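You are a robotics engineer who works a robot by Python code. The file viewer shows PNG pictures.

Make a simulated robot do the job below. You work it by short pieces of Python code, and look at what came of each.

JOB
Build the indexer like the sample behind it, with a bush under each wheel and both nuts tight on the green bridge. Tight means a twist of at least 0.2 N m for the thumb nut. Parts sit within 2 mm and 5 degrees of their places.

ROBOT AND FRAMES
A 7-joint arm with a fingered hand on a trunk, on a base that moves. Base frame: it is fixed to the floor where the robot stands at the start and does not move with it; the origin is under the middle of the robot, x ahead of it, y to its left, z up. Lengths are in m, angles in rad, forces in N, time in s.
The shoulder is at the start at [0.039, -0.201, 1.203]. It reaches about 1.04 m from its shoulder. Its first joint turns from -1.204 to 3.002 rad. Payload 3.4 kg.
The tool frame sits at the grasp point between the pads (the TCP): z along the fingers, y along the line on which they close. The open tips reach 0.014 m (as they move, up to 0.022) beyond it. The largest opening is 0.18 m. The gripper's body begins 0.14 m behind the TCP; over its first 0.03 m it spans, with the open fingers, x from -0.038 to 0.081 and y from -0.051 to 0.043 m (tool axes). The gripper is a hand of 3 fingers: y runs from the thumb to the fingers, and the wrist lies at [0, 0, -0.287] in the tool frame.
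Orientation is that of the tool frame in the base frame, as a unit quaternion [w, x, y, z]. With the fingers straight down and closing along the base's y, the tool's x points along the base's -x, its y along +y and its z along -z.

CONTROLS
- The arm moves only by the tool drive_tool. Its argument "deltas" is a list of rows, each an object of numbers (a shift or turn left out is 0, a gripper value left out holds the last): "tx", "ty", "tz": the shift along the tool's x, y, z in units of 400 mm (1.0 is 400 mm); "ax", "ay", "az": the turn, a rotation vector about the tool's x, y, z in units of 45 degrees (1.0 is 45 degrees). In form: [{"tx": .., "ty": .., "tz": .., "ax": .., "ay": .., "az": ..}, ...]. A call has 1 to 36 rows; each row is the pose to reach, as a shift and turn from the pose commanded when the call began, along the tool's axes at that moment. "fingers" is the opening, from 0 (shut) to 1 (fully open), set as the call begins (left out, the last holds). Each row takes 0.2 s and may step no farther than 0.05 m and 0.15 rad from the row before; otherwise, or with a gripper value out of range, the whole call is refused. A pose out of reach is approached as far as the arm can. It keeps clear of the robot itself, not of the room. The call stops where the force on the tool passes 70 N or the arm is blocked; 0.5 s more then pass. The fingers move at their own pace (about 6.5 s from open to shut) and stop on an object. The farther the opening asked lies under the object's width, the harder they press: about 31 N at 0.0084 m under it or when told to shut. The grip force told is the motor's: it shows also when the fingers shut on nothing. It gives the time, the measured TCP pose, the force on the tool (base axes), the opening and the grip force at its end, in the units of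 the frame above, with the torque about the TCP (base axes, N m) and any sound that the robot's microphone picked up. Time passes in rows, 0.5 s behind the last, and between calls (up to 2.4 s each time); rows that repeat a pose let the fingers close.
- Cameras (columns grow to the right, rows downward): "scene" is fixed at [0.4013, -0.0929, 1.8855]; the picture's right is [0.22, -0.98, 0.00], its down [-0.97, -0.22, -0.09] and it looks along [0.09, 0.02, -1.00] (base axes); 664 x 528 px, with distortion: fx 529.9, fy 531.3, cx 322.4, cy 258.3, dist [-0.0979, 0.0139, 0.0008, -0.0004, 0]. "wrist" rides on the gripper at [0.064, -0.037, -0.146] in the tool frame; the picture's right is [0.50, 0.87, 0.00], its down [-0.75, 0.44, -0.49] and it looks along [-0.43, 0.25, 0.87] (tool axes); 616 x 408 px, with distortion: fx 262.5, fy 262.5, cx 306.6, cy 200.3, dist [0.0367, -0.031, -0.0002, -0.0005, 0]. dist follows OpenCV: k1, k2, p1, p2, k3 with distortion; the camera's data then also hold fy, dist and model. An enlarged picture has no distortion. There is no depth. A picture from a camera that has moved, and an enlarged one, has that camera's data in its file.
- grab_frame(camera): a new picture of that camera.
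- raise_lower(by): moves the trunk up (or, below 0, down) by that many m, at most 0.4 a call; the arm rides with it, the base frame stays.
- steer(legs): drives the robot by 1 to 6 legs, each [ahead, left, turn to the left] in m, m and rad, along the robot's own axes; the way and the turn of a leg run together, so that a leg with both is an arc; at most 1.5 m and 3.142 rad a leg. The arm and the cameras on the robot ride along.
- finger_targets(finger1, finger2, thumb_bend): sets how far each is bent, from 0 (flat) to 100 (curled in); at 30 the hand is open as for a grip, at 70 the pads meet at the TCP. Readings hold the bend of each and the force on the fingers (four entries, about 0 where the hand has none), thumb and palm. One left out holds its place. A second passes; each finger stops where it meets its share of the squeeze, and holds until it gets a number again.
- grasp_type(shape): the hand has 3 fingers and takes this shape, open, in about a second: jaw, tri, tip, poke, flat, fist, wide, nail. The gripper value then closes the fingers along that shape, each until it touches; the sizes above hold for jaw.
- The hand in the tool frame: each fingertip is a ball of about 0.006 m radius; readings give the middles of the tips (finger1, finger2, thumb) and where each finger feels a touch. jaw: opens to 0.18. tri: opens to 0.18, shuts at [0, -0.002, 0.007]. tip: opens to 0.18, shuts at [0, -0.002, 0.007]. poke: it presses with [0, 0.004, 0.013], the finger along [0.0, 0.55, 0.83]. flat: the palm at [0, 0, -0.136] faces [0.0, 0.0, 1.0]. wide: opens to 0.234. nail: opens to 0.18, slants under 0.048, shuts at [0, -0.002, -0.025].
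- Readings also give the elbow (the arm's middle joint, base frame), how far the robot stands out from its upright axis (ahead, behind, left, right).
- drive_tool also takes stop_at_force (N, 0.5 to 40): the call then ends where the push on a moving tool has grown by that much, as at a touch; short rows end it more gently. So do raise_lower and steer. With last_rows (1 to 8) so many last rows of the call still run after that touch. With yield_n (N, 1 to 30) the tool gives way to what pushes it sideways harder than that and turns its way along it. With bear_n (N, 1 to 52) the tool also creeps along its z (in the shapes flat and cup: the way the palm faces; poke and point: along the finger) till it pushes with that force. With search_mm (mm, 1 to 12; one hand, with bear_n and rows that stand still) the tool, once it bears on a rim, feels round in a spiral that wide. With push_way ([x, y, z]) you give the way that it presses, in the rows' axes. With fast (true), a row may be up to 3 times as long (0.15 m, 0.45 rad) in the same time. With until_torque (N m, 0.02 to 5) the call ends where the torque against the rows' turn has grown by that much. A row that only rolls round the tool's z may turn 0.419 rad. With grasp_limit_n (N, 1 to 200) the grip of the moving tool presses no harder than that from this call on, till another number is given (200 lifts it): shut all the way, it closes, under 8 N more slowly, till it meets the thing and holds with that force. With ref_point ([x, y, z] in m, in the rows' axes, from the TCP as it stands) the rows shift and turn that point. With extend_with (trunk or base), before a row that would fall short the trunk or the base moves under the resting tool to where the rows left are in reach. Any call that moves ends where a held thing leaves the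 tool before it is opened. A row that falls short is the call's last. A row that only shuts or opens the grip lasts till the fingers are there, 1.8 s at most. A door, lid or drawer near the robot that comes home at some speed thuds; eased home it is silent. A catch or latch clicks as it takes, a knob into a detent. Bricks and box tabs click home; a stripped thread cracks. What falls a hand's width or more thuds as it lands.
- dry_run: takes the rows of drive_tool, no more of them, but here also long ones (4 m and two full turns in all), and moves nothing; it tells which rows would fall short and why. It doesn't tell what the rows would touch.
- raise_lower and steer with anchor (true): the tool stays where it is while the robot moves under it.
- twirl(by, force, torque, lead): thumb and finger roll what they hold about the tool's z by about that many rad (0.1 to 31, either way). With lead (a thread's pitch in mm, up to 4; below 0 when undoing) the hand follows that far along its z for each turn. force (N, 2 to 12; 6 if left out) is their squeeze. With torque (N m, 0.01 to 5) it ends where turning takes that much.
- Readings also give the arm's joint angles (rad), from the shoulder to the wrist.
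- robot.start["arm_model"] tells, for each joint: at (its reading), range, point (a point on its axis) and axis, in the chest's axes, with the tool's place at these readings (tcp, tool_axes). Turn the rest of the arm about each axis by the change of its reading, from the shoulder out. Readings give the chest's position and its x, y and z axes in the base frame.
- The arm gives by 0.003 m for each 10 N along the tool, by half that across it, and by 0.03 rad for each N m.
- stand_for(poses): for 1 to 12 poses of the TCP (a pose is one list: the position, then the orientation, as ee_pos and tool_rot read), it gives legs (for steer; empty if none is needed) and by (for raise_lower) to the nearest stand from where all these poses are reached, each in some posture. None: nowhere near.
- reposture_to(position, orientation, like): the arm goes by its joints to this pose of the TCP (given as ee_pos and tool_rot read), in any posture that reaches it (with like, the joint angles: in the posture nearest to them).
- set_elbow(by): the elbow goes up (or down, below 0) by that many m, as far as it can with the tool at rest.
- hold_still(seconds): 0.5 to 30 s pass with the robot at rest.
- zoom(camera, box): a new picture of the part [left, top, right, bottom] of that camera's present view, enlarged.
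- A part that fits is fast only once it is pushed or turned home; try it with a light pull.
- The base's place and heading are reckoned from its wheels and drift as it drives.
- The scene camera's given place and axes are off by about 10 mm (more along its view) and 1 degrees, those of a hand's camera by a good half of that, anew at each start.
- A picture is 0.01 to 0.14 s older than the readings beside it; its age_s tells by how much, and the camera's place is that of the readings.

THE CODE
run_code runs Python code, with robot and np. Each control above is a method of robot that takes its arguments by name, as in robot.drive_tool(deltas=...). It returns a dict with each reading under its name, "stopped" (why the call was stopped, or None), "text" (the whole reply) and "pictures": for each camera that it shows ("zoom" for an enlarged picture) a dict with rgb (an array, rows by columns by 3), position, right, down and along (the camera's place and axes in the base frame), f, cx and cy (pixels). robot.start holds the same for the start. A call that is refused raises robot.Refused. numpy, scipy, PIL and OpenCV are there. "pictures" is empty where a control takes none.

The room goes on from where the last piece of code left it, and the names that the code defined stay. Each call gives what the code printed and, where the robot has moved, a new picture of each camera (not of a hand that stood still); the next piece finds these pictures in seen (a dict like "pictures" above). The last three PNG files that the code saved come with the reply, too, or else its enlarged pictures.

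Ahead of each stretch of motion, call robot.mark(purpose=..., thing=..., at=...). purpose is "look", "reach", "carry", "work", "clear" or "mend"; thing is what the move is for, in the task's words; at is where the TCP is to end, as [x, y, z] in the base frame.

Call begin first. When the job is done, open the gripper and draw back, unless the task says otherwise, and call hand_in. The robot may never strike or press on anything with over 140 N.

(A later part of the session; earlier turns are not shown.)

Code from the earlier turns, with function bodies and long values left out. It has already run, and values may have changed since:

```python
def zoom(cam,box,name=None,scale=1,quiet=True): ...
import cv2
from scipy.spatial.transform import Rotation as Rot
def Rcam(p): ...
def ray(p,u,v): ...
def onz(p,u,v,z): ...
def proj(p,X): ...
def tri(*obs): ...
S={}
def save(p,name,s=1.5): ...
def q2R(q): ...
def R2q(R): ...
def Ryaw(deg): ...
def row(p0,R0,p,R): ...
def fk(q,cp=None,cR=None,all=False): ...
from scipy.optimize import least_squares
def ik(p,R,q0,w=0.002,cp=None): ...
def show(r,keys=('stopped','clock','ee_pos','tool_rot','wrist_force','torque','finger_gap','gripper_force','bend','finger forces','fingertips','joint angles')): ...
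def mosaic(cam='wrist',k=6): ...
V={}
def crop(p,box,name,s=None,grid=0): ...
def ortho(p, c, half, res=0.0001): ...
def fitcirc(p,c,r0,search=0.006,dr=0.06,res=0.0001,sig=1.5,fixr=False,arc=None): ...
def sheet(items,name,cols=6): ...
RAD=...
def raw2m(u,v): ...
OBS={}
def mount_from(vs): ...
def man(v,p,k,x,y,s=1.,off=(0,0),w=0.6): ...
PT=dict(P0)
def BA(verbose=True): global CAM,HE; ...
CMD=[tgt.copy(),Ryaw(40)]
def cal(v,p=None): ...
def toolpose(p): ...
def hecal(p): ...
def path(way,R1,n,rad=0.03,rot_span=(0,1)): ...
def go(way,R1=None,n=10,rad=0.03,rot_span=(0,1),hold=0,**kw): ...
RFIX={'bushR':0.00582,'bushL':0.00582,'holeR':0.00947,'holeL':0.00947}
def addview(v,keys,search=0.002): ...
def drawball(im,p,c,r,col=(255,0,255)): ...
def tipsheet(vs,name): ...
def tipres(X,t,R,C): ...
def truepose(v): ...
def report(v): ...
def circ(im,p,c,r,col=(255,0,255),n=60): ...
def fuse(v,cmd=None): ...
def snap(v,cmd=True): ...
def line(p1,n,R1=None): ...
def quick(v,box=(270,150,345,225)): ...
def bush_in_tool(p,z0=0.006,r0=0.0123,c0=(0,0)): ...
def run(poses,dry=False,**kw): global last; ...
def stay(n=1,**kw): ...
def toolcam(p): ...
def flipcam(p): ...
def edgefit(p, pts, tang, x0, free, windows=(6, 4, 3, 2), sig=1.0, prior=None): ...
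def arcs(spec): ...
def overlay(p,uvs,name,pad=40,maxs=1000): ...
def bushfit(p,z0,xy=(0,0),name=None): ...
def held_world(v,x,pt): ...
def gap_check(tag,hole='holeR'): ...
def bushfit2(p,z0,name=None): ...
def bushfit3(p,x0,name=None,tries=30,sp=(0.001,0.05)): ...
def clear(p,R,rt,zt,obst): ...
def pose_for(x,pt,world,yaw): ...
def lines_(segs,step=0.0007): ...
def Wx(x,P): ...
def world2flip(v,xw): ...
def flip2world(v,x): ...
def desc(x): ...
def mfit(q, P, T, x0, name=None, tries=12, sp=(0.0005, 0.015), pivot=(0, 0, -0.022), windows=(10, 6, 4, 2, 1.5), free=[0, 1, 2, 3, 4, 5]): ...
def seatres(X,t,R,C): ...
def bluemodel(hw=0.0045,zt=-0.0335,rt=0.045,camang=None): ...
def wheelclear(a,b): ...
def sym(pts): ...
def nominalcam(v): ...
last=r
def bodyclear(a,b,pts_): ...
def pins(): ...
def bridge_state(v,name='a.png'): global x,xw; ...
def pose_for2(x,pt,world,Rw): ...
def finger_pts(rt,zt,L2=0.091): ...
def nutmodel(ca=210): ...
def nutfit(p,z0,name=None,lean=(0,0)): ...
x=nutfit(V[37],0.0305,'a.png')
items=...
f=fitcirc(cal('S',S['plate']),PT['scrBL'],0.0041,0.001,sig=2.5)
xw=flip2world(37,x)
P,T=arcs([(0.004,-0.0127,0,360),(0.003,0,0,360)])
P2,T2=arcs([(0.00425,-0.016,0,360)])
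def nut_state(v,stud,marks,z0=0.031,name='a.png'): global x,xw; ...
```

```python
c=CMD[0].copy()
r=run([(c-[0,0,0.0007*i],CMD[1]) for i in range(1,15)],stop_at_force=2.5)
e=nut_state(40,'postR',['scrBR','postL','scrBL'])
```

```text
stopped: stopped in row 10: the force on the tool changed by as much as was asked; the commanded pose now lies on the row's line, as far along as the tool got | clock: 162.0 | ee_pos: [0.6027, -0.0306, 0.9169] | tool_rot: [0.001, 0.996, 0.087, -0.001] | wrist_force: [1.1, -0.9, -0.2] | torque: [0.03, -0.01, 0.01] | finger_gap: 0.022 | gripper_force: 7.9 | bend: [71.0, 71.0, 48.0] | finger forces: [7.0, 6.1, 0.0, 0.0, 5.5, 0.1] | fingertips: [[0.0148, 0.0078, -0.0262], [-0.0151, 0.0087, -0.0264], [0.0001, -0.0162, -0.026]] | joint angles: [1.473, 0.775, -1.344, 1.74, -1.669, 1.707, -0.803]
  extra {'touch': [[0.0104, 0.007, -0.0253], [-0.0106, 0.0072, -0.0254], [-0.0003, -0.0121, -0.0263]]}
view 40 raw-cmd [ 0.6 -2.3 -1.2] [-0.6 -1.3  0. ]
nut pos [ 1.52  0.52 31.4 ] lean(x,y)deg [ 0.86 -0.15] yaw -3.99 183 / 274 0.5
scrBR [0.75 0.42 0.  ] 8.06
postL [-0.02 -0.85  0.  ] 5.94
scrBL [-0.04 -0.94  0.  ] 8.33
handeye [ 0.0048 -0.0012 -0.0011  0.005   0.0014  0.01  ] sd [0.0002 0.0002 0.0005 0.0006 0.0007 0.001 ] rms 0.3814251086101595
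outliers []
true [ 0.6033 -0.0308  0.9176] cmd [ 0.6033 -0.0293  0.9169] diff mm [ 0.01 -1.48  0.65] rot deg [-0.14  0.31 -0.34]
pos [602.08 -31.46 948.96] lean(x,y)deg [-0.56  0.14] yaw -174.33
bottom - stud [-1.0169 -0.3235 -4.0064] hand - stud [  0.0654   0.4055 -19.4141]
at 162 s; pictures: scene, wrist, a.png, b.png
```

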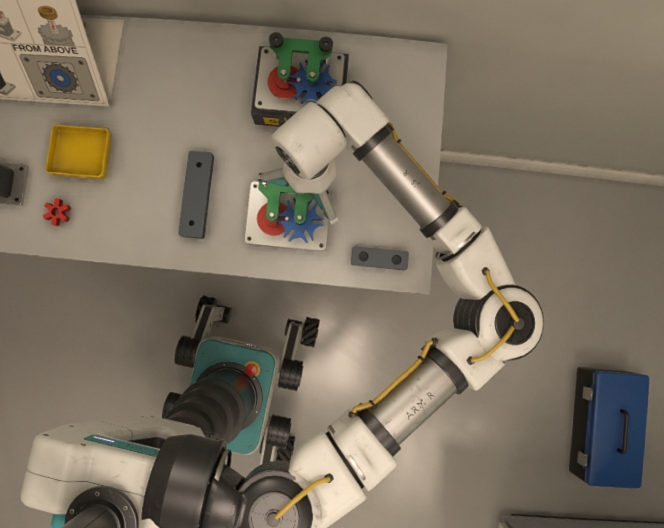

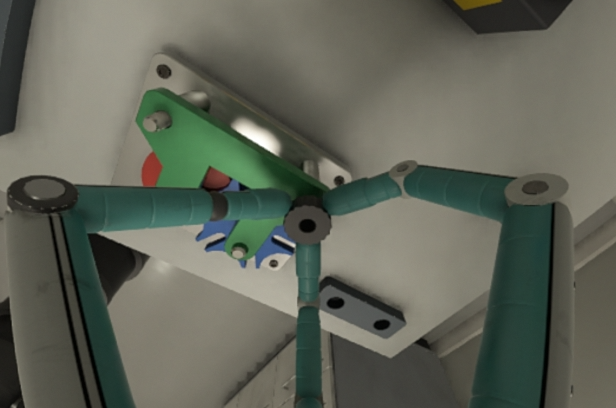

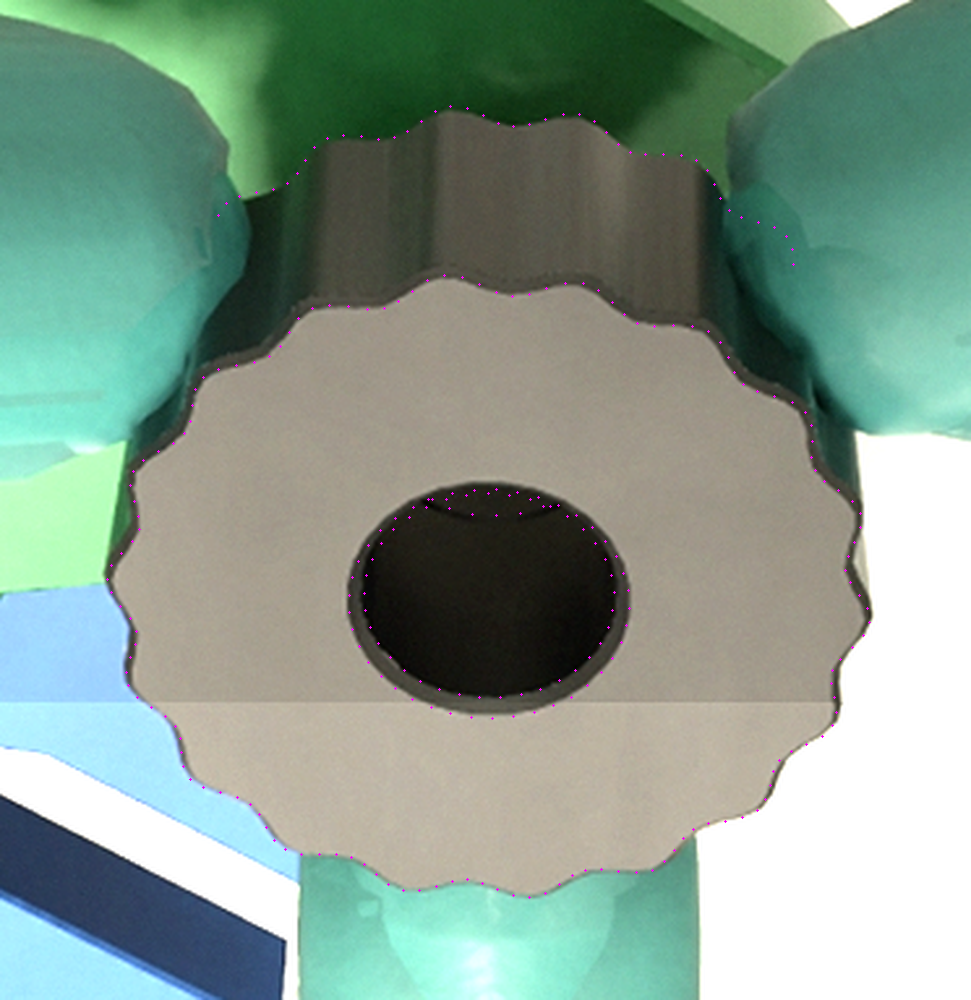

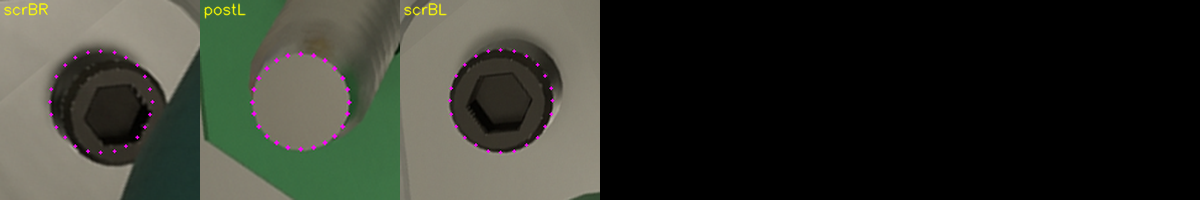

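```python
OBS.pop((40,'scrBR'))
robot.mark(purpose='work',thing='thumb nut',at=list(CMD[0]-[0,0,0.009]))
def roll(angs,pitch=0.00125,pre=0.0,**kw):
    global last
    rows=[dict(az=float(a/(np.pi/4)),tz=float((pre*min(1,(i+1)/2)+a/(2*np.pi)*pitch)/0.4)) for i,a in enumerate(angs)]
    r=robot.drive_tool(deltas=rows,**kw);last=r;show(r,('stopped','clock','ee_pos','wrist_force','torque','finger_gap','gripper_force','finger forces','joint angles'))
    if 'sound' in r['text'] or 'heard' in r['text']: print(r['text'])
    if r['stopped']: CMD[0][2]=r['ee_pos'][2];CMD[1]=q2R(r['tool_rot'])
    else: CMD[0]=CMD[0]+CMD[1][:,2]*rows[-1]['tz']*0.4;CMD[1]=CMD[1]@Rot.from_rotvec([0,0,angs[-1]]).as_matrix()
    return r
r=roll([0.1,0.3,0.6,1.0,1.4,1.8,2.2,2.6,3.0,3.3,3.5],pre=0.0008,until_torque=0.15);print(r['text'])
snap(41,False);x=nutfit(V[41],0.0314,'a.png');nominalcam(41);print(desc(flip2world(41,x)))
```

```text
stopped: None | clock: 164.8 | ee_pos: [0.6025, -0.0297, 0.916] | wrist_force: [1.4, -2.5, 0.0] | torque: [0.07, 0.02, -0.04] | finger_gap: 0.0233 | gripper_force: 8.7 | finger forces: [6.6, 7.6, 0.0, 0.0, 7.9, 0.1] | joint angles: [1.365, 0.756, -1.199, 1.745, -1.738, 1.787, 2.691]
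clock: 164.8
ee_pos: [0.6025, -0.0297, 0.916]
tool_rot: [-0.001, 0.094, 0.996, 0.0]
wrist_force: [1.4, -2.5, 0.0]
torque: [0.07, 0.02, -0.04]
finger_gap: 0.0233
gripper_force: 8.7
shape: nail
bend: [71.0, 71.0, 48.0]
finger forces: [6.6, 7.6, 0.0, 0.0, 7.9, 0.1]
fingertips: [[0.0131, 0.008, -0.0247], [-0.0149, 0.0081, -0.0259], [-0.0004, -0.0161, -0.0259]]
touch: [[0.01, 0.0054, -0.026], [-0.0125, 0.0064, -0.0258], [-0.0004, -0.0129, -0.0258]]
joint angles: [1.365, 0.756, -1.199, 1.745, -1.738, 1.787, 2.691]
elbow: [0.4199, -0.3255, 1.1361]
joints allow a turn about the tool's z of: [0.349, -5.585]
trunk travel left (down, up): [-0.311, 0.231]
robot x, y, heading: [0.088, 0.1179, -0.002]
stands out: [0.62, 0.27, 0.254, 0.53]
chest position: [0.1107, 0.1127, 1.2047]
chest axes: [[0.9978, -0.0023, -0.0658], [0.0027, 1.0, 0.0048], [0.0657, -0.0049, 0.9978]]
view 41 raw-cmd [0.5 0.5 0.1] [-0.8 -0.4  0.6]
nut pos [ 0.71 -0.78 32.87] lean(x,y)deg [-0.58  1.18] yaw -4.68 175 / 274 0.45
pos [603.75 -30.12 948.6 ] lean(x,y)deg [-0.3  1.3] yaw -15.48
at 165 s; pictures: scene, wrist, a.png
```

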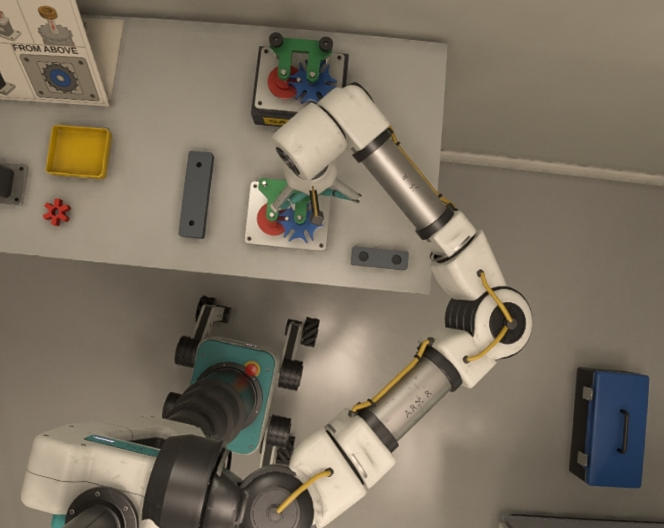

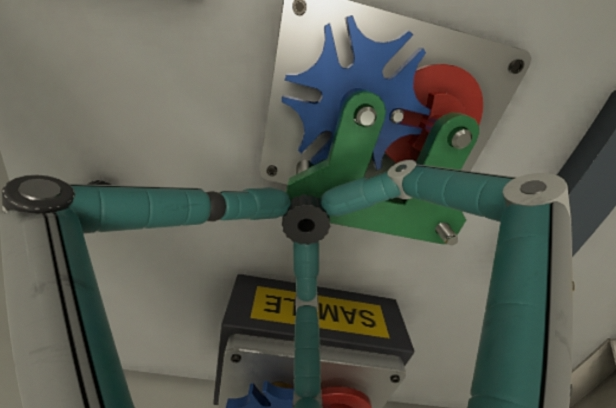

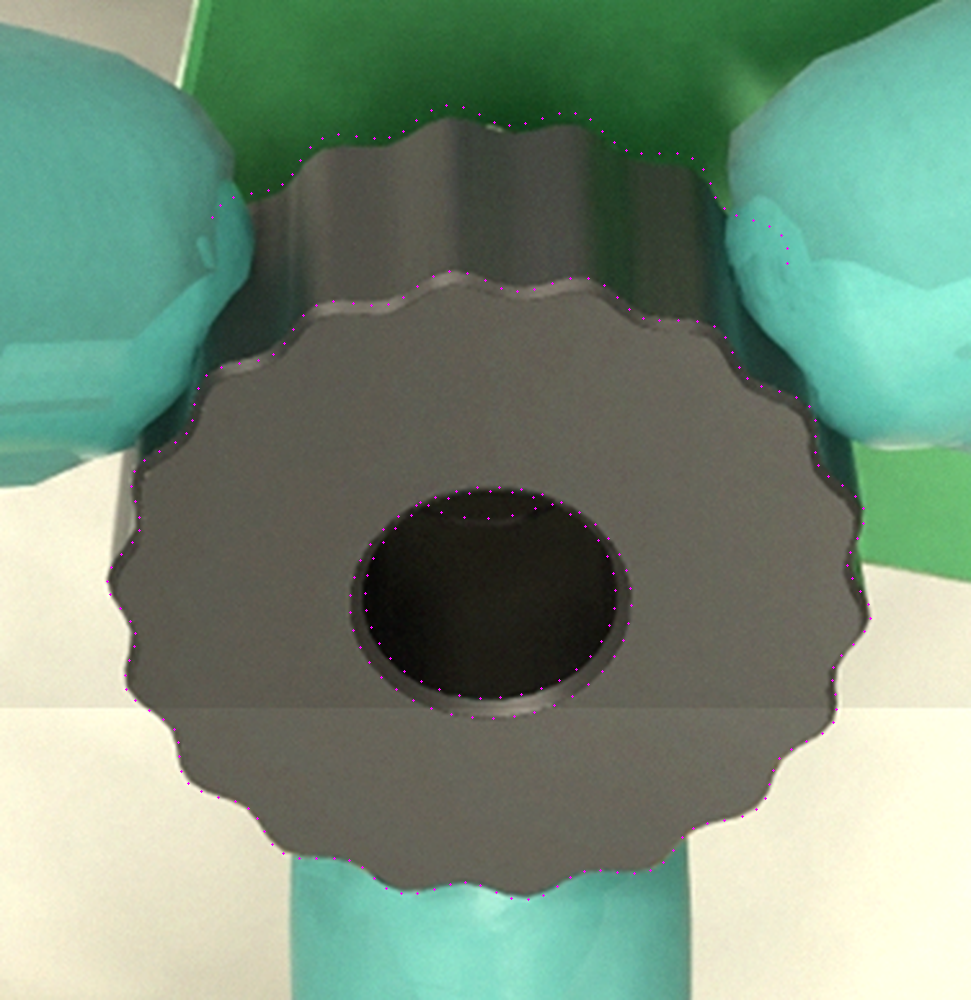

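```python
def pnp(v,marks,search=0.003,name=None):
    # camera pose from fixed landmarks with a prior from the readings
    p=hecal(V[v]);uv=[];X=[];items=[]
    for k in marks:
        f=fitcirc(p,PT[k],RFIX.get(k,RAD.get(k)),search,0.06,fixr=k in RFIX);uv.append(f['uv']);X.append(PT[k]);items.append((k,f['vis']))
    if name: sheet(items,name)
    pt,Rt=toolpose(V[v]);uv=np.array(uv);X=np.array(X)
    def cam(d):
        R=Rot.from_rotvec(d[3:]).as_matrix()@Rt;return pt+d[:3]+R@HE[0],R@HE[1]
    def res(d):
        CAM[v]=cam(d);return np.r_[(proj(cal(v),X)-uv).ravel()/0.7,d[:3]/0.0007,d[3:]/0.002]
    s=least_squares(res,np.zeros(6),loss='soft_l1',x_scale=0.001);CAM[v]=cam(s.x);print('pnp res',dict(zip(marks,np.linalg.norm(s.fun[:-6].reshape(-1,2),axis=1).round(1).tolist())))
def nut_height(v,stud,zg):
    q=cal(v);q=dict(q,rgb=cv2.convertScaleAbs(q['rgb'],alpha=2.5));c=np.r_[PT[stud][:2],zg-0.0005]
    f=fitcirc(q,c,0.00428,0.003,fixr=True);o,d=ray(q,*f['uv']);t=((c[:2]-o[:2])@d[:2])/(d[:2]@d[:2]);X=o+t*d
    z=X[2]+0.0005;p=truepose(v)[0]
    print(f'nut top {z:.4f} (over stud tip {1000*(z-PT[stud][2]):.1f} mm; side miss {1000*np.linalg.norm(X[:2]-c[:2]):.2f}) hand-stud xy',((p-PT[stud])[:2]*1000).round(2),'top above TCP',round(1000*(z-p[2]),1));return z
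BA(False)
nut_height(40,'postR',0.949)
pnp(41,['postL','scrFL','scrFR'],name='b.png');nut_height(41,'postR',0.9485)
r=run(line(CMD[0]+[0.0003,-0.0009,0.0005],1))
r=robot.twirl(by=6.3,force=5,torque=0.15,lead=1.25);last=r;print(r['text'])
snap(42,False);crop(V[42],[1540,1040,2140,1600],'a.png',1.6)
```

```text
handeye [ 0.0048 -0.0013 -0.0011  0.0048  0.0015  0.01  ] sd [0.0002 0.0002 0.0005 0.0006 0.0007 0.001 ] rms 0.35277660920414405
outliers []
nut top 0.9487 (over stud tip 11.7 mm; side miss 0.89) hand-stud xy [0.09 0.84] top above TCP 32.3
pnp res {'postL': 0.8, 'scrFL': 1.0, 'scrFR': 0.6}
nut top 0.9493 (over stud tip 12.3 mm; side miss 0.73) hand-stud xy [-0.33  1.82] top above TCP 33.6
stopped: None | clock: 165.4 | ee_pos: [0.6029, -0.0299, 0.9164] | tool_rot: [-0.001, 0.093, 0.996, 0.001] | wrist_force: [-1.2, -1.6, -1.1] | torque: [0.02, -0.02, 0.04] | finger_gap: 0.023 | gripper_force: 6.5 | bend: [71.0, 71.0, 48.0] | finger forces: [6.4, 6.0, 0.0, 0.1, 5.9, 0.0] | fingertips: [[0.0131, 0.008, -0.0247], [-0.0149, 0.0081, -0.0259], [-0.0004, -0.0161, -0.0259]] | joint angles: [1.367, 0.754, -1.199, 1.742, -1.738, 1.787, 2.688]
  extra {'touch': [[0.0113, 0.0058, -0.0241], [-0.0116, 0.0065, -0.0259], [-0.0002, -0.0128, -0.0263]]}
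clock: 187.8
ee_pos: [0.6033, -0.0308, 0.9152]
tool_rot: [0.001, 0.094, 0.996, 0.002]
wrist_force: [0.1, 0.2, 0.2]
mean force: [0.14, -0.68, 0.12]
torque: [-0.02, -0.01, 0.0]
finger_gap: 0.0315
gripper_force: 0.0
shape: nail
bend: [68.0, 69.0, 48.0]
finger forces: [0.1, 0.0, 0.1, 0.0, 0.0, 0.0]
fingertips: [[0.0195, 0.011, -0.0241], [-0.019, 0.0111, -0.0248], [0.0003, -0.0217, -0.0253]]
joint angles: [1.248, 0.728, -1.038, 1.752, -1.819, 1.874, 2.663]
elbow: [0.4169, -0.3193, 1.1062]
trunk travel left (down, up): [-0.312, 0.231]
robot x, y, heading: [0.088, 0.1179, 0.0]
stands out: [0.62, 0.27, 0.254, 0.525]
chest position: [0.1116, 0.114, 1.206]
chest axes: [[0.9979, -0.0023, -0.0653], [0.0026, 1.0, 0.0042], [0.0653, -0.0044, 0.9979]]
fingers rolled: 6.283
strokes: 3
view 42 raw-cmd [-0.9 -1.  -0.9] [-0.3 -0.6 -0.7]
a.png [1540, 1040, 2140, 1600] scale 1.6
at 188 s; pictures: scene, wrist, b.png, a.png
```

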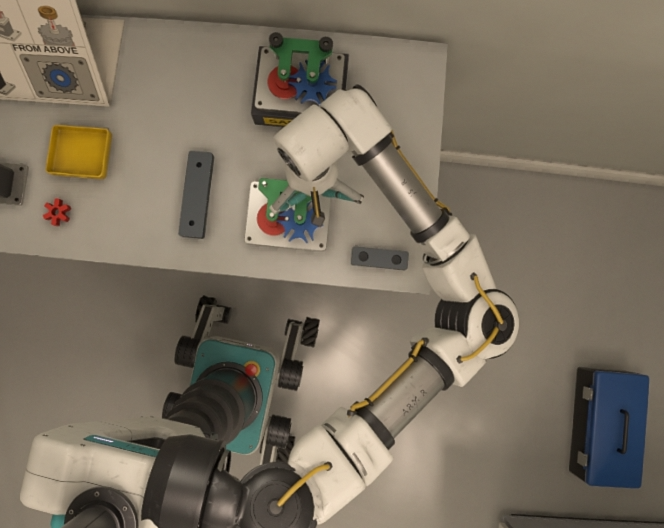

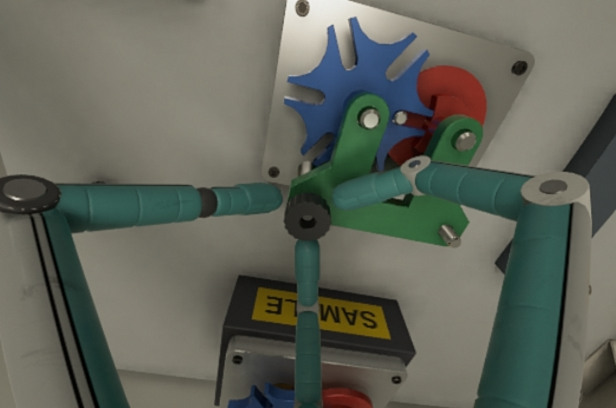

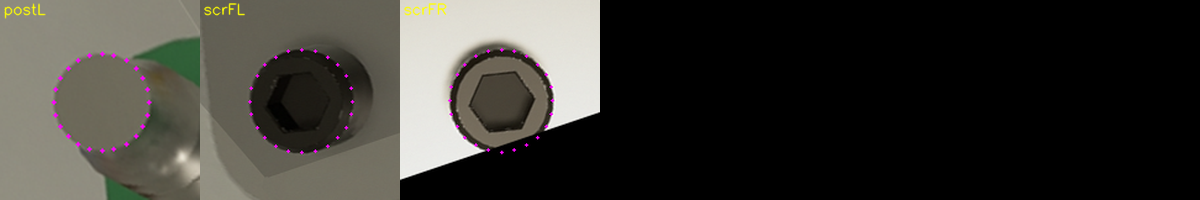

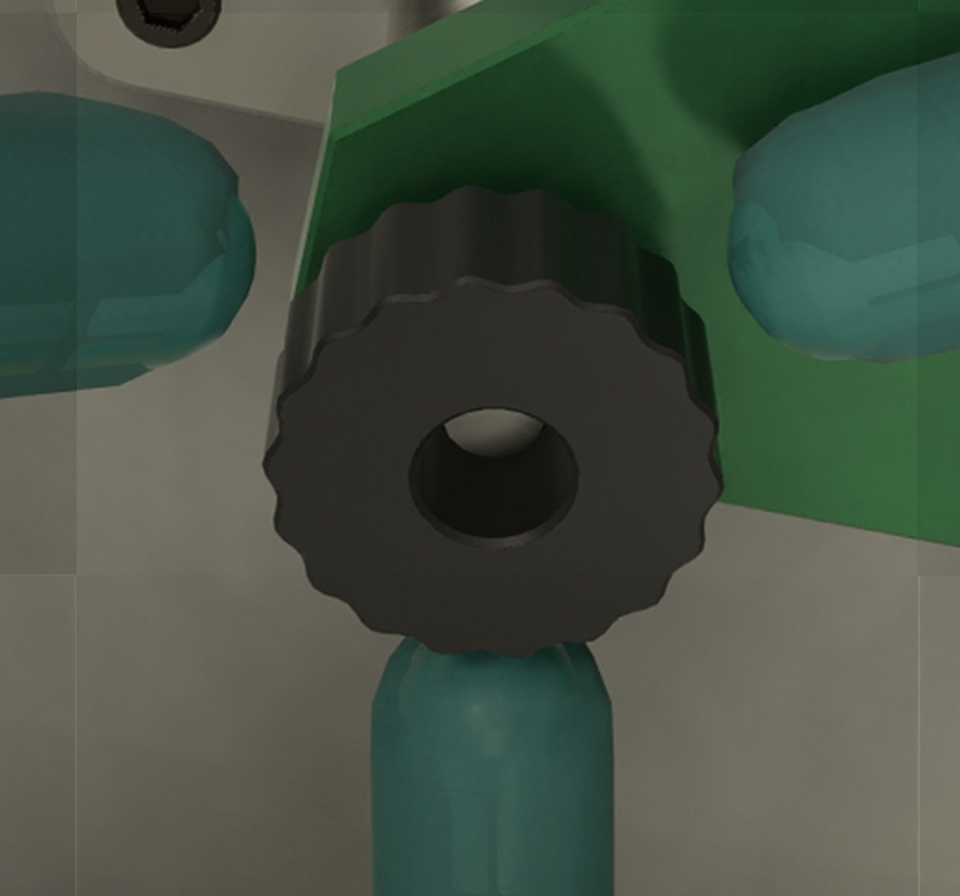

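```python
pnp(42,['postL','scrFL','scrFR','scrBR'],name='b.png');zn=nut_height(42,'postR',0.945)
x=nutfit(V[42],zn-truepose(42)[0][2],'a.png');print(desc(flip2world(42,x)))
def bore_depth(v,stud,zn):
    q=cal(v);q=dict(q,rgb=cv2.convertScaleAbs(q['rgb'],alpha=2.5));c=np.r_[PT[stud][:2],zn-0.0005]
    f=fitcirc(q,c,0.00428,0.002,fixr=True);g=fitcirc(q,PT[stud],0.00297,0.001,fixr=True)
    o,d=ray(q,*f['uv']);t=((g['X'][:2]-o[:2])@d[:2])/(d[:2]@d[:2]);dz=(o+t*d)[2]+0.0005-PT[stud][2]
    print('stud seen at',((g['X']-PT[stud])*1000).round(2),'nut top over stud tip',round(dz*1000,2));return dz
bore_depth(42,'postR',zn)
```

```text
pnp res {'postL': 1.3, 'scrFL': 0.8, 'scrFR': 0.3, 'scrBR': 0.5}
nut top 0.9438 (over stud tip 6.7 mm; side miss 0.24) hand-stud xy [-0.61  0.07] top above TCP 29.2
nut pos [ 1.15  0.27 28.48] lean(x,y)deg [-1.13 -1.15] yaw -3.50 166 / 274 0.51
pos [603.79 -31.19 943.01] lean(x,y)deg [-1.43 -1.09] yaw -14.21
stud seen at [ 0.04 -0.15  0.  ] nut top over stud tip 6.76
at 188 s; pictures: b.png, a.png
```

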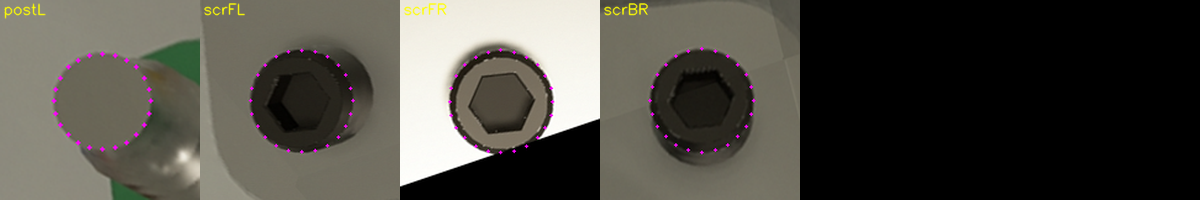

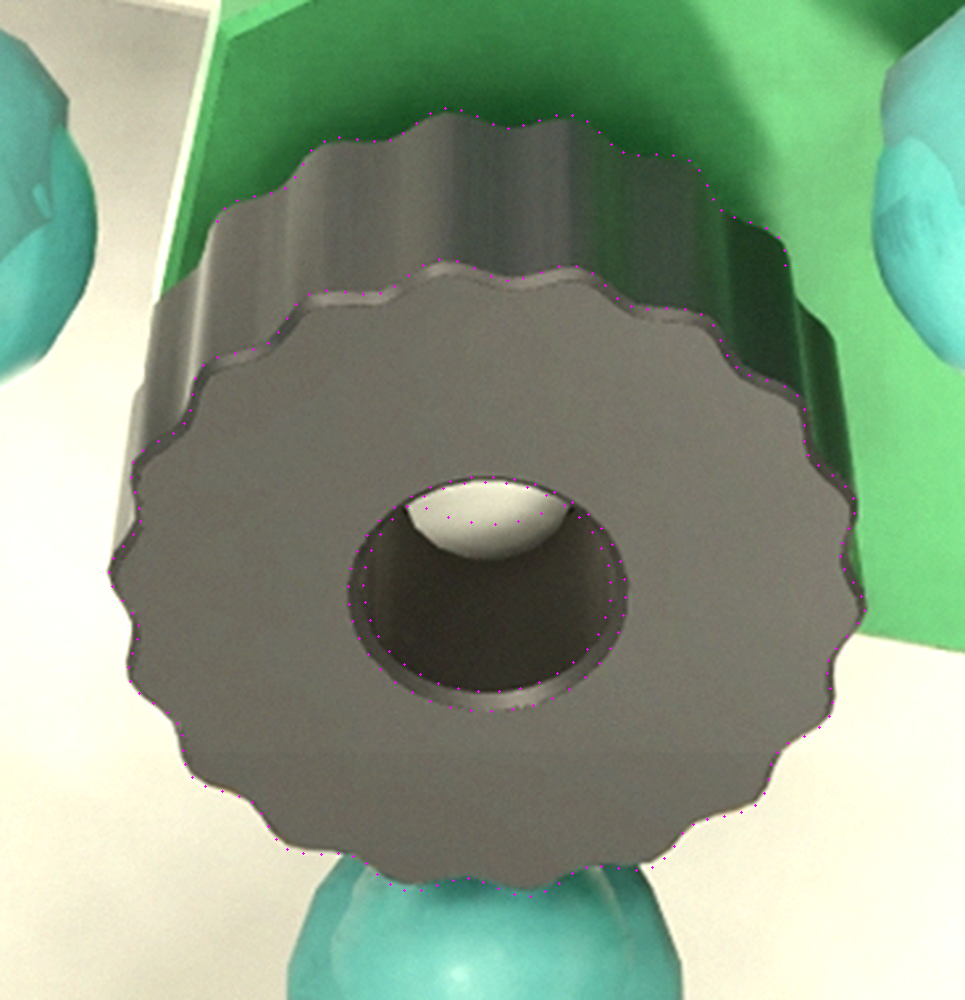

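```python
CMD[0],CMD[1]=truepose(42)
def ramp(total,step=0.41):
    n=int(np.ceil(abs(total)/step))+1;w=np.ones(n);w[0]=w[-1]=0.5;return list(np.cumsum(w)/w.sum()*total)
def unwind(a,dz=0.0,opened=False):
    return roll(([] if opened else [0.0])+ramp(-a),pitch=0,pre=dz,fingers=0.178)
def wind(a,lim=0.12,grip=8):
    return roll([0.0]+ramp(a),fingers=0.0,grasp_limit_n=grip,until_torque=lim)
r=unwind(5.1,0.0012,True)
r=wind(4.8)
snap(43,False);pnp(43,['postL','scrFL','scrBR'],name='b.png');zn=nut_height(43,'postR',0.943);bore_depth(43,'postR',zn);crop(V[43],[1540,1040,2140,1600],'a.png',1.6)
```

```text
stopped: None | clock: 191.2 | ee_pos: [0.6029, -0.0319, 0.9137] | wrist_force: [0.2, -0.5, -1.2] | torque: [0.0, 0.01, 0.02] | finger_gap: 0.0315 | gripper_force: 0.1 | finger forces: [0.0, 0.1, 0.0, 0.0, 0.0, 0.0] | joint angles: [1.48, 0.791, -1.365, 1.752, -1.667, 1.677, -2.403]
stopped: None | clock: 195.2 | ee_pos: [0.6033, -0.0316, 0.9118] | wrist_force: [2.1, -0.7, 0.5] | torque: [0.03, 0.04, 0.0] | finger_gap: 0.0223 | gripper_force: 7.6 | finger forces: [6.5, 7.3, 0.1, 0.0, 6.3, 0.0] | joint angles: [1.347, 0.759, -1.189, 1.745, -1.747, 1.784, 2.381]
view 43 raw-cmd [2.  1.4 0.2] [ 0.6 -0.4 -0.6]
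pnp res {'postL': 0.7, 'scrFL': 0.5, 'scrBR': 0.5}
nut top 0.9428 (over stud tip 5.8 mm; side miss 0.06) hand-stud xy [-0.28  0.21] top above TCP 30.8
stud seen at [ 0.08 -0.05  0.  ] nut top over stud tip 5.76
a.png [1540, 1040, 2140, 1600] scale 1.6
at 195 s; pictures: scene, wrist, b.png, a.png
```

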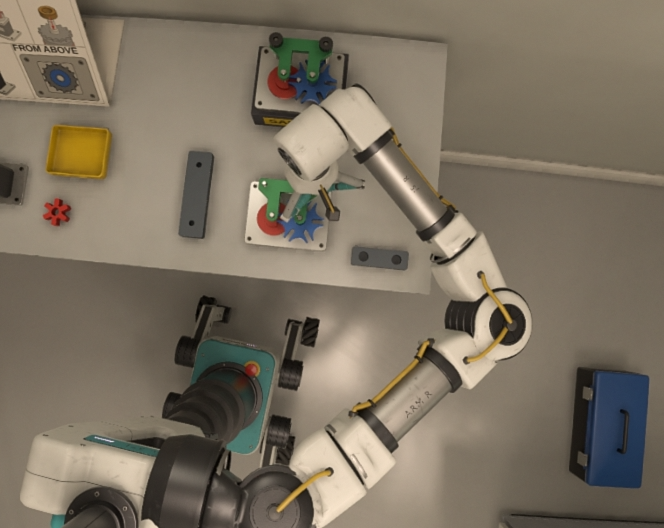

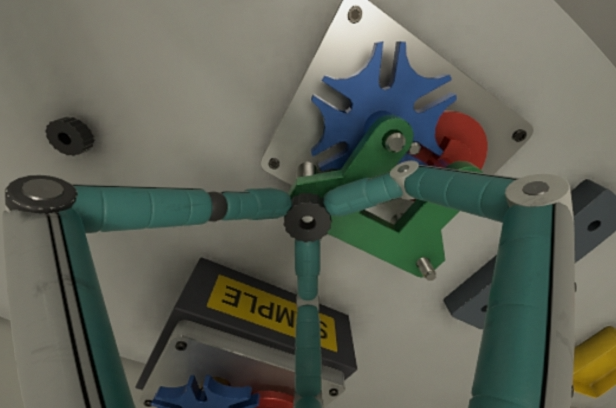

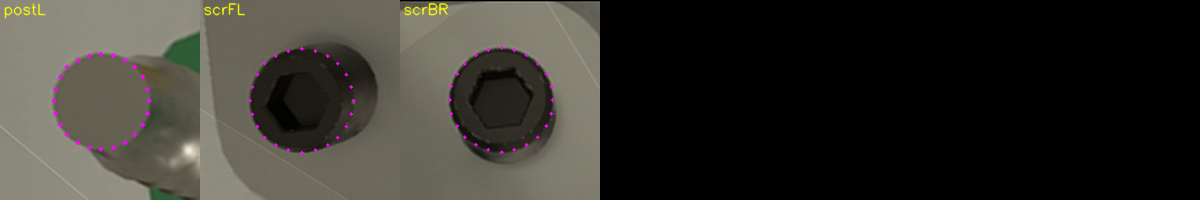

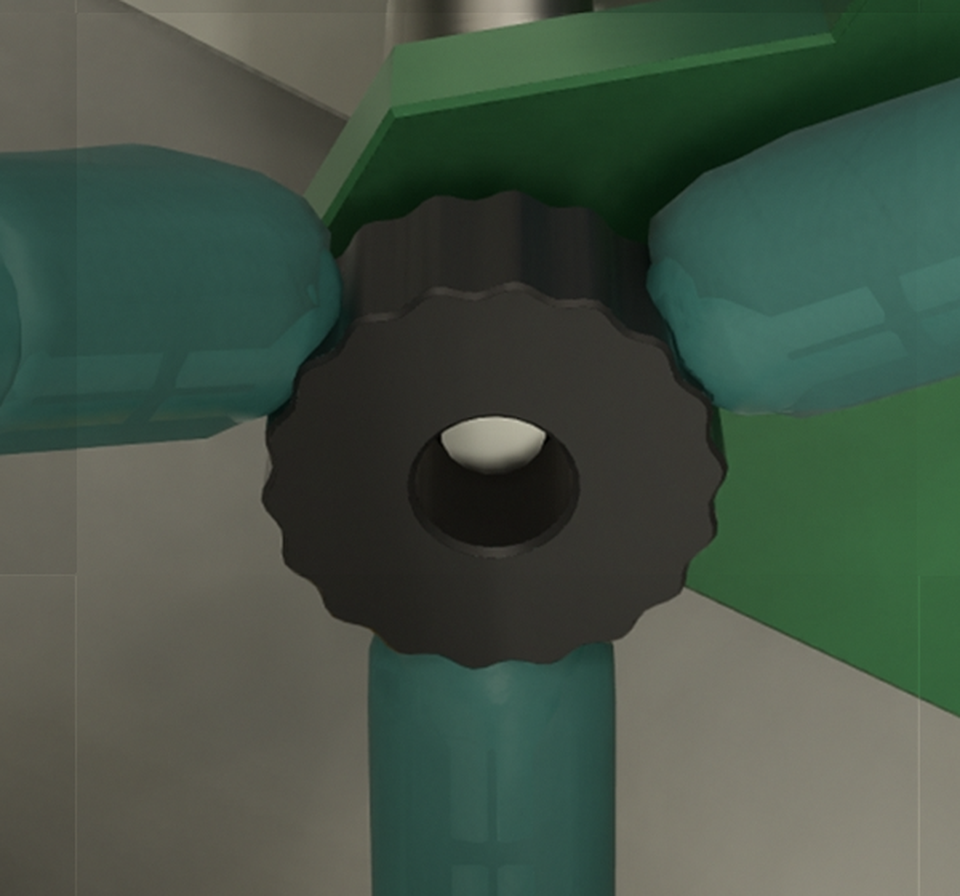

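```python
for a,b in((5.0,5.2),(5.2,5.2)):
    r=unwind(a);assert r['stopped'] is None
    r=wind(b)
    if r['stopped']: break
snap(44,False);pnp(44,['postL','scrFL','scrBR'],name='b.png');zn=nut_height(44,'postR',0.941);bore_depth(44,'postR',zn);crop(V[44],[1540,1040,2140,1600],'a.png',1.6)
```

```text
stopped: None | clock: 199.5 | ee_pos: [0.6031, -0.0319, 0.9118] | wrist_force: [0.1, -0.3, -0.5] | torque: [0.0, -0.05, -0.02] | finger_gap: 0.0313 | gripper_force: 0.1 | finger forces: [0.0, 0.1, 0.1, 0.0, 0.0, 0.0] | joint angles: [1.47, 0.789, -1.354, 1.749, -1.672, 1.682, -2.604]
stopped: None | clock: 203.9 | ee_pos: [0.6034, -0.0318, 0.9118] | wrist_force: [1.1, -0.7, 0.5] | torque: [0.04, 0.03, 0.05] | finger_gap: 0.0214 | gripper_force: 5.9 | finger forces: [4.0, 4.5, 0.1, 0.1, 5.3, 0.0] | joint angles: [1.349, 0.763, -1.185, 1.751, -1.745, 1.784, 2.581]
stopped: None | clock: 208.3 | ee_pos: [0.6024, -0.0302, 0.9131] | wrist_force: [0.7, -0.2, 0.5] | torque: [0.0, -0.02, -0.02] | finger_gap: 0.0318 | gripper_force: 0.1 | finger forces: [0.0, 0.0, 0.1, 0.0, 0.1, 0.0] | joint angles: [1.494, 0.785, -1.384, 1.745, -1.658, 1.674, -2.601]
stopped: None | clock: 212.6 | ee_pos: [0.6034, -0.0316, 0.9113] | wrist_force: [-0.3, 0.0, 0.6] | torque: [0.04, -0.02, 0.01] | finger_gap: 0.0218 | gripper_force: 5.9 | finger forces: [4.5, 4.9, 0.1, 0.0, 4.9, 0.0] | joint angles: [1.342, 0.764, -1.183, 1.754, -1.754, 1.78, 2.581]
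view 44 raw-cmd [0.7 0.4 0.5] [ 0.7 -0.5  1. ]
pnp res {'postL': 1.2, 'scrFL': 0.7, 'scrBR': 0.7}
nut top 0.9407 (over stud tip 3.6 mm; side miss 0.13) hand-stud xy [-0.64 -0.06] top above TCP 29.7
stud seen at [ 0.1  -0.02  0.  ] nut top over stud tip 3.57
a.png [1540, 1040, 2140, 1600] scale 1.6
at 213 s; pictures: scene, wrist, b.png, a.png
```

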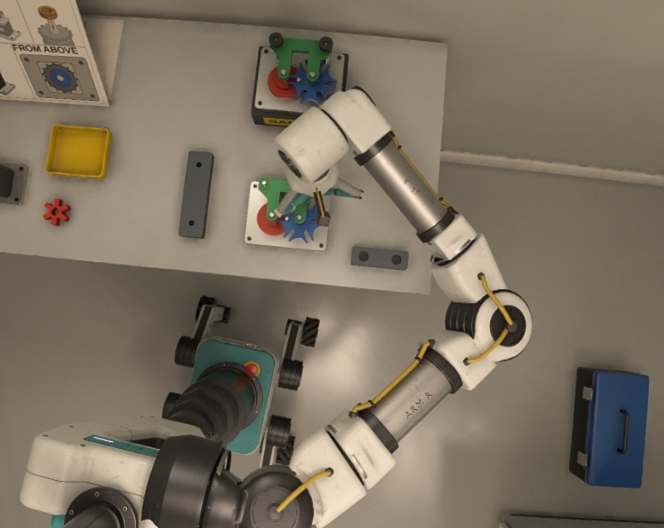

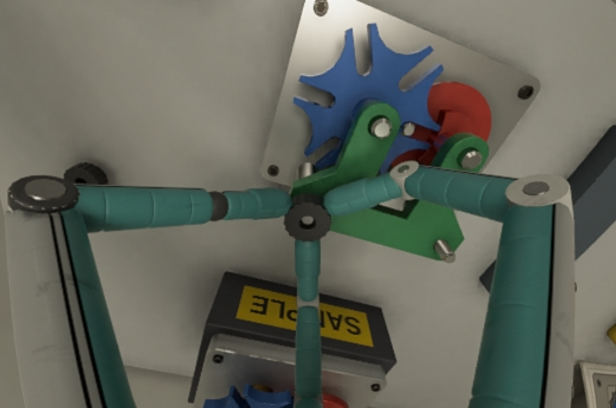

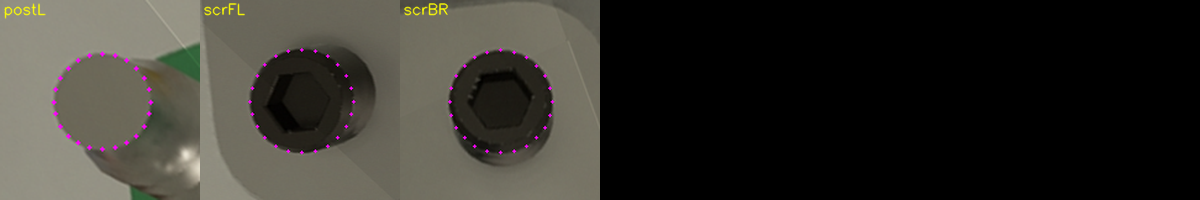

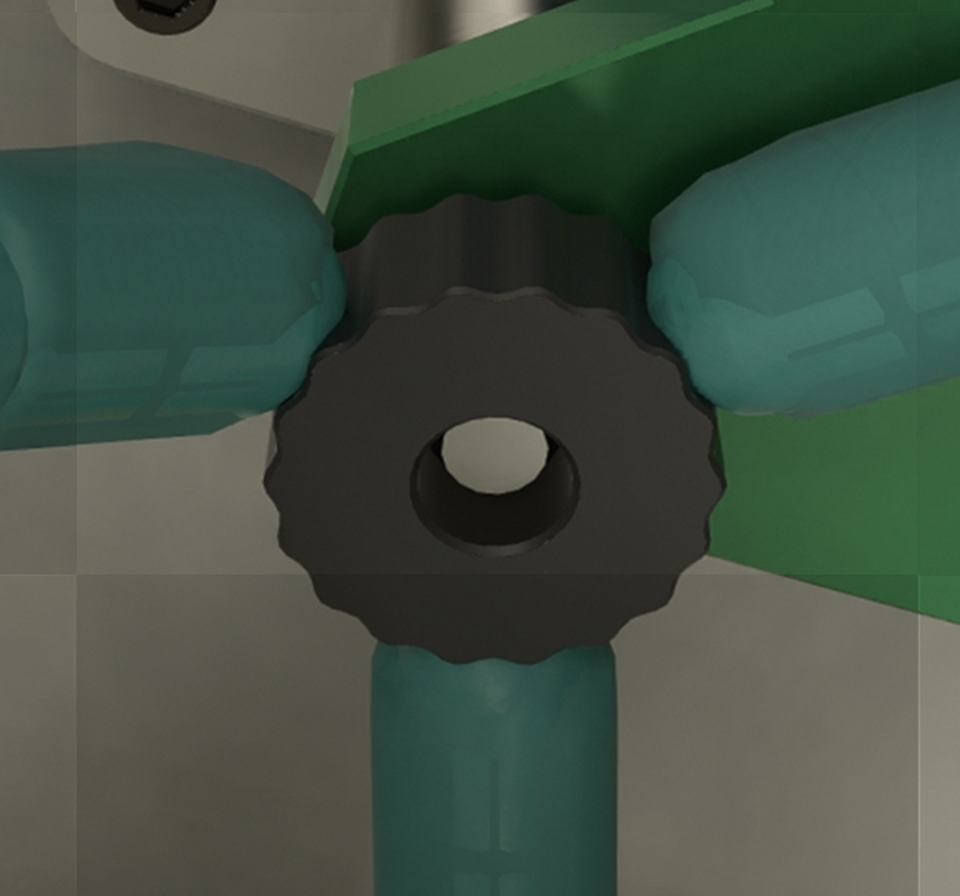

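```python
r=unwind(5.1,0.0007)
angs=[0.0,0.0,0.2,0.6,1.0,1.4,1.8,2.1,2.35]+list(np.arange(2.5,4.7,0.13))
r=roll(angs,fingers=0.0,grasp_limit_n=20,until_torque=0.15);print(r['text'])
snap(45,False);nominalcam(45);zn=nut_height(45,'postR',0.940);bore_depth(45,'postR',zn);crop(V[45],[1540,1040,2140,1600],'a.png',1.6)
```

```text
stopped: None | clock: 217.0 | ee_pos: [0.6013, -0.0325, 0.9102] | wrist_force: [0.1, 0.3, -0.1] | torque: [-0.02, -0.02, 0.0] | finger_gap: 0.0319 | gripper_force: 0.0 | finger forces: [0.0, 0.0, 0.0, 0.0, 0.0, 0.0] | joint angles: [1.464, 0.787, -1.356, 1.749, -1.679, 1.684, -2.505]
stopped: None | clock: 223.4 | ee_pos: [0.6045, -0.0308, 0.9083] | wrist_force: [3.6, 0.5, 0.1] | torque: [0.03, 0.09, 0.14] | finger_gap: 0.0209 | gripper_force: 19.5 | finger forces: [18.6, 16.7, 0.0, 0.0, 18.0, 0.1] | joint angles: [1.349, 0.763, -1.197, 1.747, -1.749, 1.775, 2.063]
clock: 223.4
ee_pos: [0.6045, -0.0308, 0.9083]
tool_rot: [0.001, -0.214, 0.977, 0.001]
wrist_force: [3.6, 0.5, 0.1]
torque: [0.03, 0.09, 0.14]
finger_gap: 0.0209
gripper_force: 19.5
shape: nail
bend: [71.0, 71.0, 48.0]
finger forces: [18.6, 16.7, 0.0, 0.0, 18.0, 0.1]
fingertips: [[0.0154, 0.0082, -0.0258], [-0.0134, 0.0084, -0.0257], [0.0, -0.0152, -0.0262]]
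touch: [[0.0123, 0.0064, -0.0258], [-0.0095, 0.0081, -0.0261], [-0.0001, -0.0115, -0.0257]]
joint angles: [1.349, 0.763, -1.197, 1.747, -1.749, 1.775, 2.063]
elbow: [0.4167, -0.3251, 1.1326]
joints allow a turn about the tool's z of: [0.873, -5.061]
trunk travel left (down, up): [-0.312, 0.231]
robot x, y, heading: [0.088, 0.1179, 0.0]
stands out: [0.621, 0.27, 0.254, 0.532]
chest position: [0.114, 0.114, 1.2057]
chest axes: [[0.9978, -0.0023, -0.0665], [0.0026, 1.0, 0.0043], [0.0665, -0.0045, 0.9978]]
view 45 raw-cmd [ 1.8  0.1 -0.5] [ 1.8  0.3 -0.4]
nut top 0.9411 (over stud tip 4.1 mm; side miss 0.29) hand-stud xy [1.23 0.33] top above TCP 32.9
stud seen at [0.76 0.6  0.  ] nut top over stud tip 2.78
a.png [1540, 1040, 2140, 1600] scale 1.6
at 223 s; pictures: scene, wrist, a.png
```

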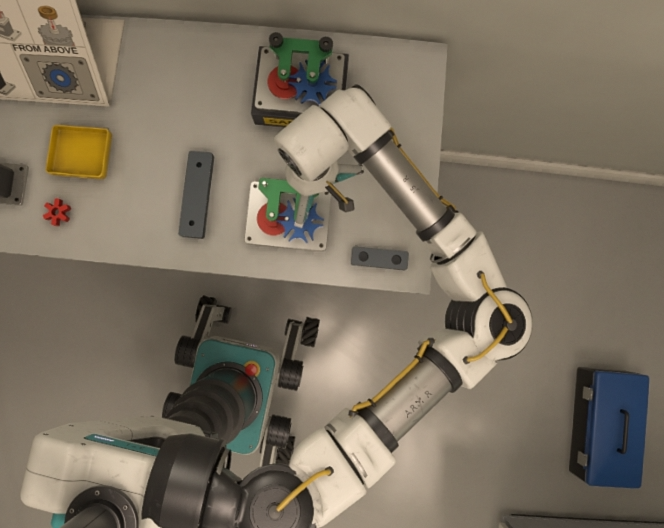

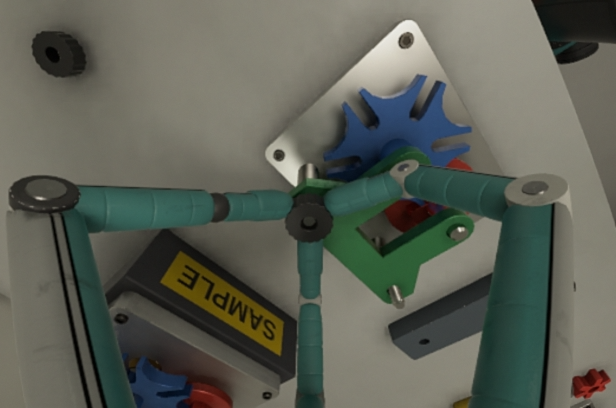

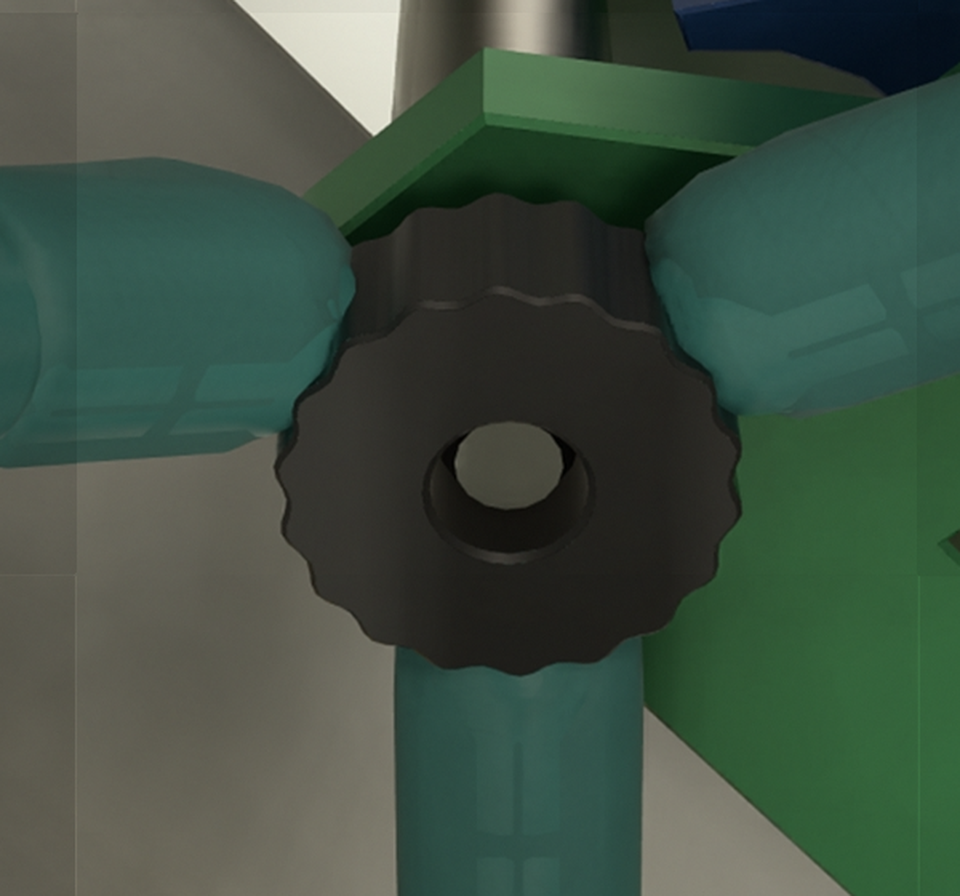

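```python
x45=nutfit(V[45],0.0315)
r=roll(list(np.arange(0.05,0.71,0.05)),until_torque=0.2);print(r['text'])
snap(46,False);nominalcam(46);bore_depth(46,'postR',0.940);x=nutfit(V[46],0.0315);crop(V[46],[1540,1040,2140,1600],'a.png',1.6)
```

```text
nut pos [ 0.41  0.83 30.76] lean(x,y)deg [0.42 0.08] yaw -7.51 170 / 274 0.52
stopped: stopped in row 14: the torque grew by the amount asked; the commanded pose is now the measured one | clock: 227.4 | ee_pos: [0.6025, -0.0311, 0.9091] | wrist_force: [0.2, 1.2, 0.1] | torque: [0.0, -0.03, 0.32] | finger_gap: 0.0212 | gripper_force: 20.3 | finger forces: [16.4, 21.9, 0.0, 0.0, 18.4, 0.0] | joint angles: [1.333, 0.759, -1.178, 1.749, -1.759, 1.785, 2.681]
clock: 227.4
ee_pos: [0.6025, -0.0311, 0.9091]
tool_rot: [0.0, 0.093, 0.996, 0.001]
wrist_force: [0.2, 1.2, 0.1]
torque: [0.0, -0.03, 0.32]
finger_gap: 0.0212
gripper_force: 20.3
shape: nail
bend: [71.0, 71.0, 48.0]
finger forces: [16.4, 21.9, 0.0, 0.0, 18.4, 0.0]
fingertips: [[0.0141, 0.0085, -0.0259], [-0.0131, 0.0098, -0.0253], [0.0, -0.0152, -0.0262]]
touch: [[0.0115, 0.0072, -0.0266], [-0.0106, 0.0081, -0.0255], [-0.0004, -0.0125, -0.0259]]
joint angles: [1.333, 0.759, -1.178, 1.749, -1.759, 1.785, 2.681]
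elbow: [0.4163, -0.3287, 1.1266]
joints allow a turn about the tool's z of: [0.349, -5.585]
trunk travel left (down, up): [-0.312, 0.231]
robot x, y, heading: [0.088, 0.1179, -0.002]
stands out: [0.619, 0.27, 0.254, 0.532]
chest position: [0.1124, 0.1129, 1.2048]
chest axes: [[0.9978, -0.0024, -0.0656], [0.0026, 1.0, 0.0041], [0.0656, -0.0043, 0.9978]]
stopped in row 14: the torque grew by the amount asked; the commanded pose is now the measured one
view 46 raw-cmd [-0.1  0.8 -1.3] [-0.2  0.   0. ]
stud seen at [0.45 0.7  0.  ] nut top over stud tip 2.75
nut pos [ 1.11  0.4  31.31] lean(x,y)deg [-1.18 -0.75] yaw -14.70 154 / 274 0.52
a.png [1540, 1040, 2140, 1600] scale 1.6
at 227 s; pictures: scene, wrist, a.png
```

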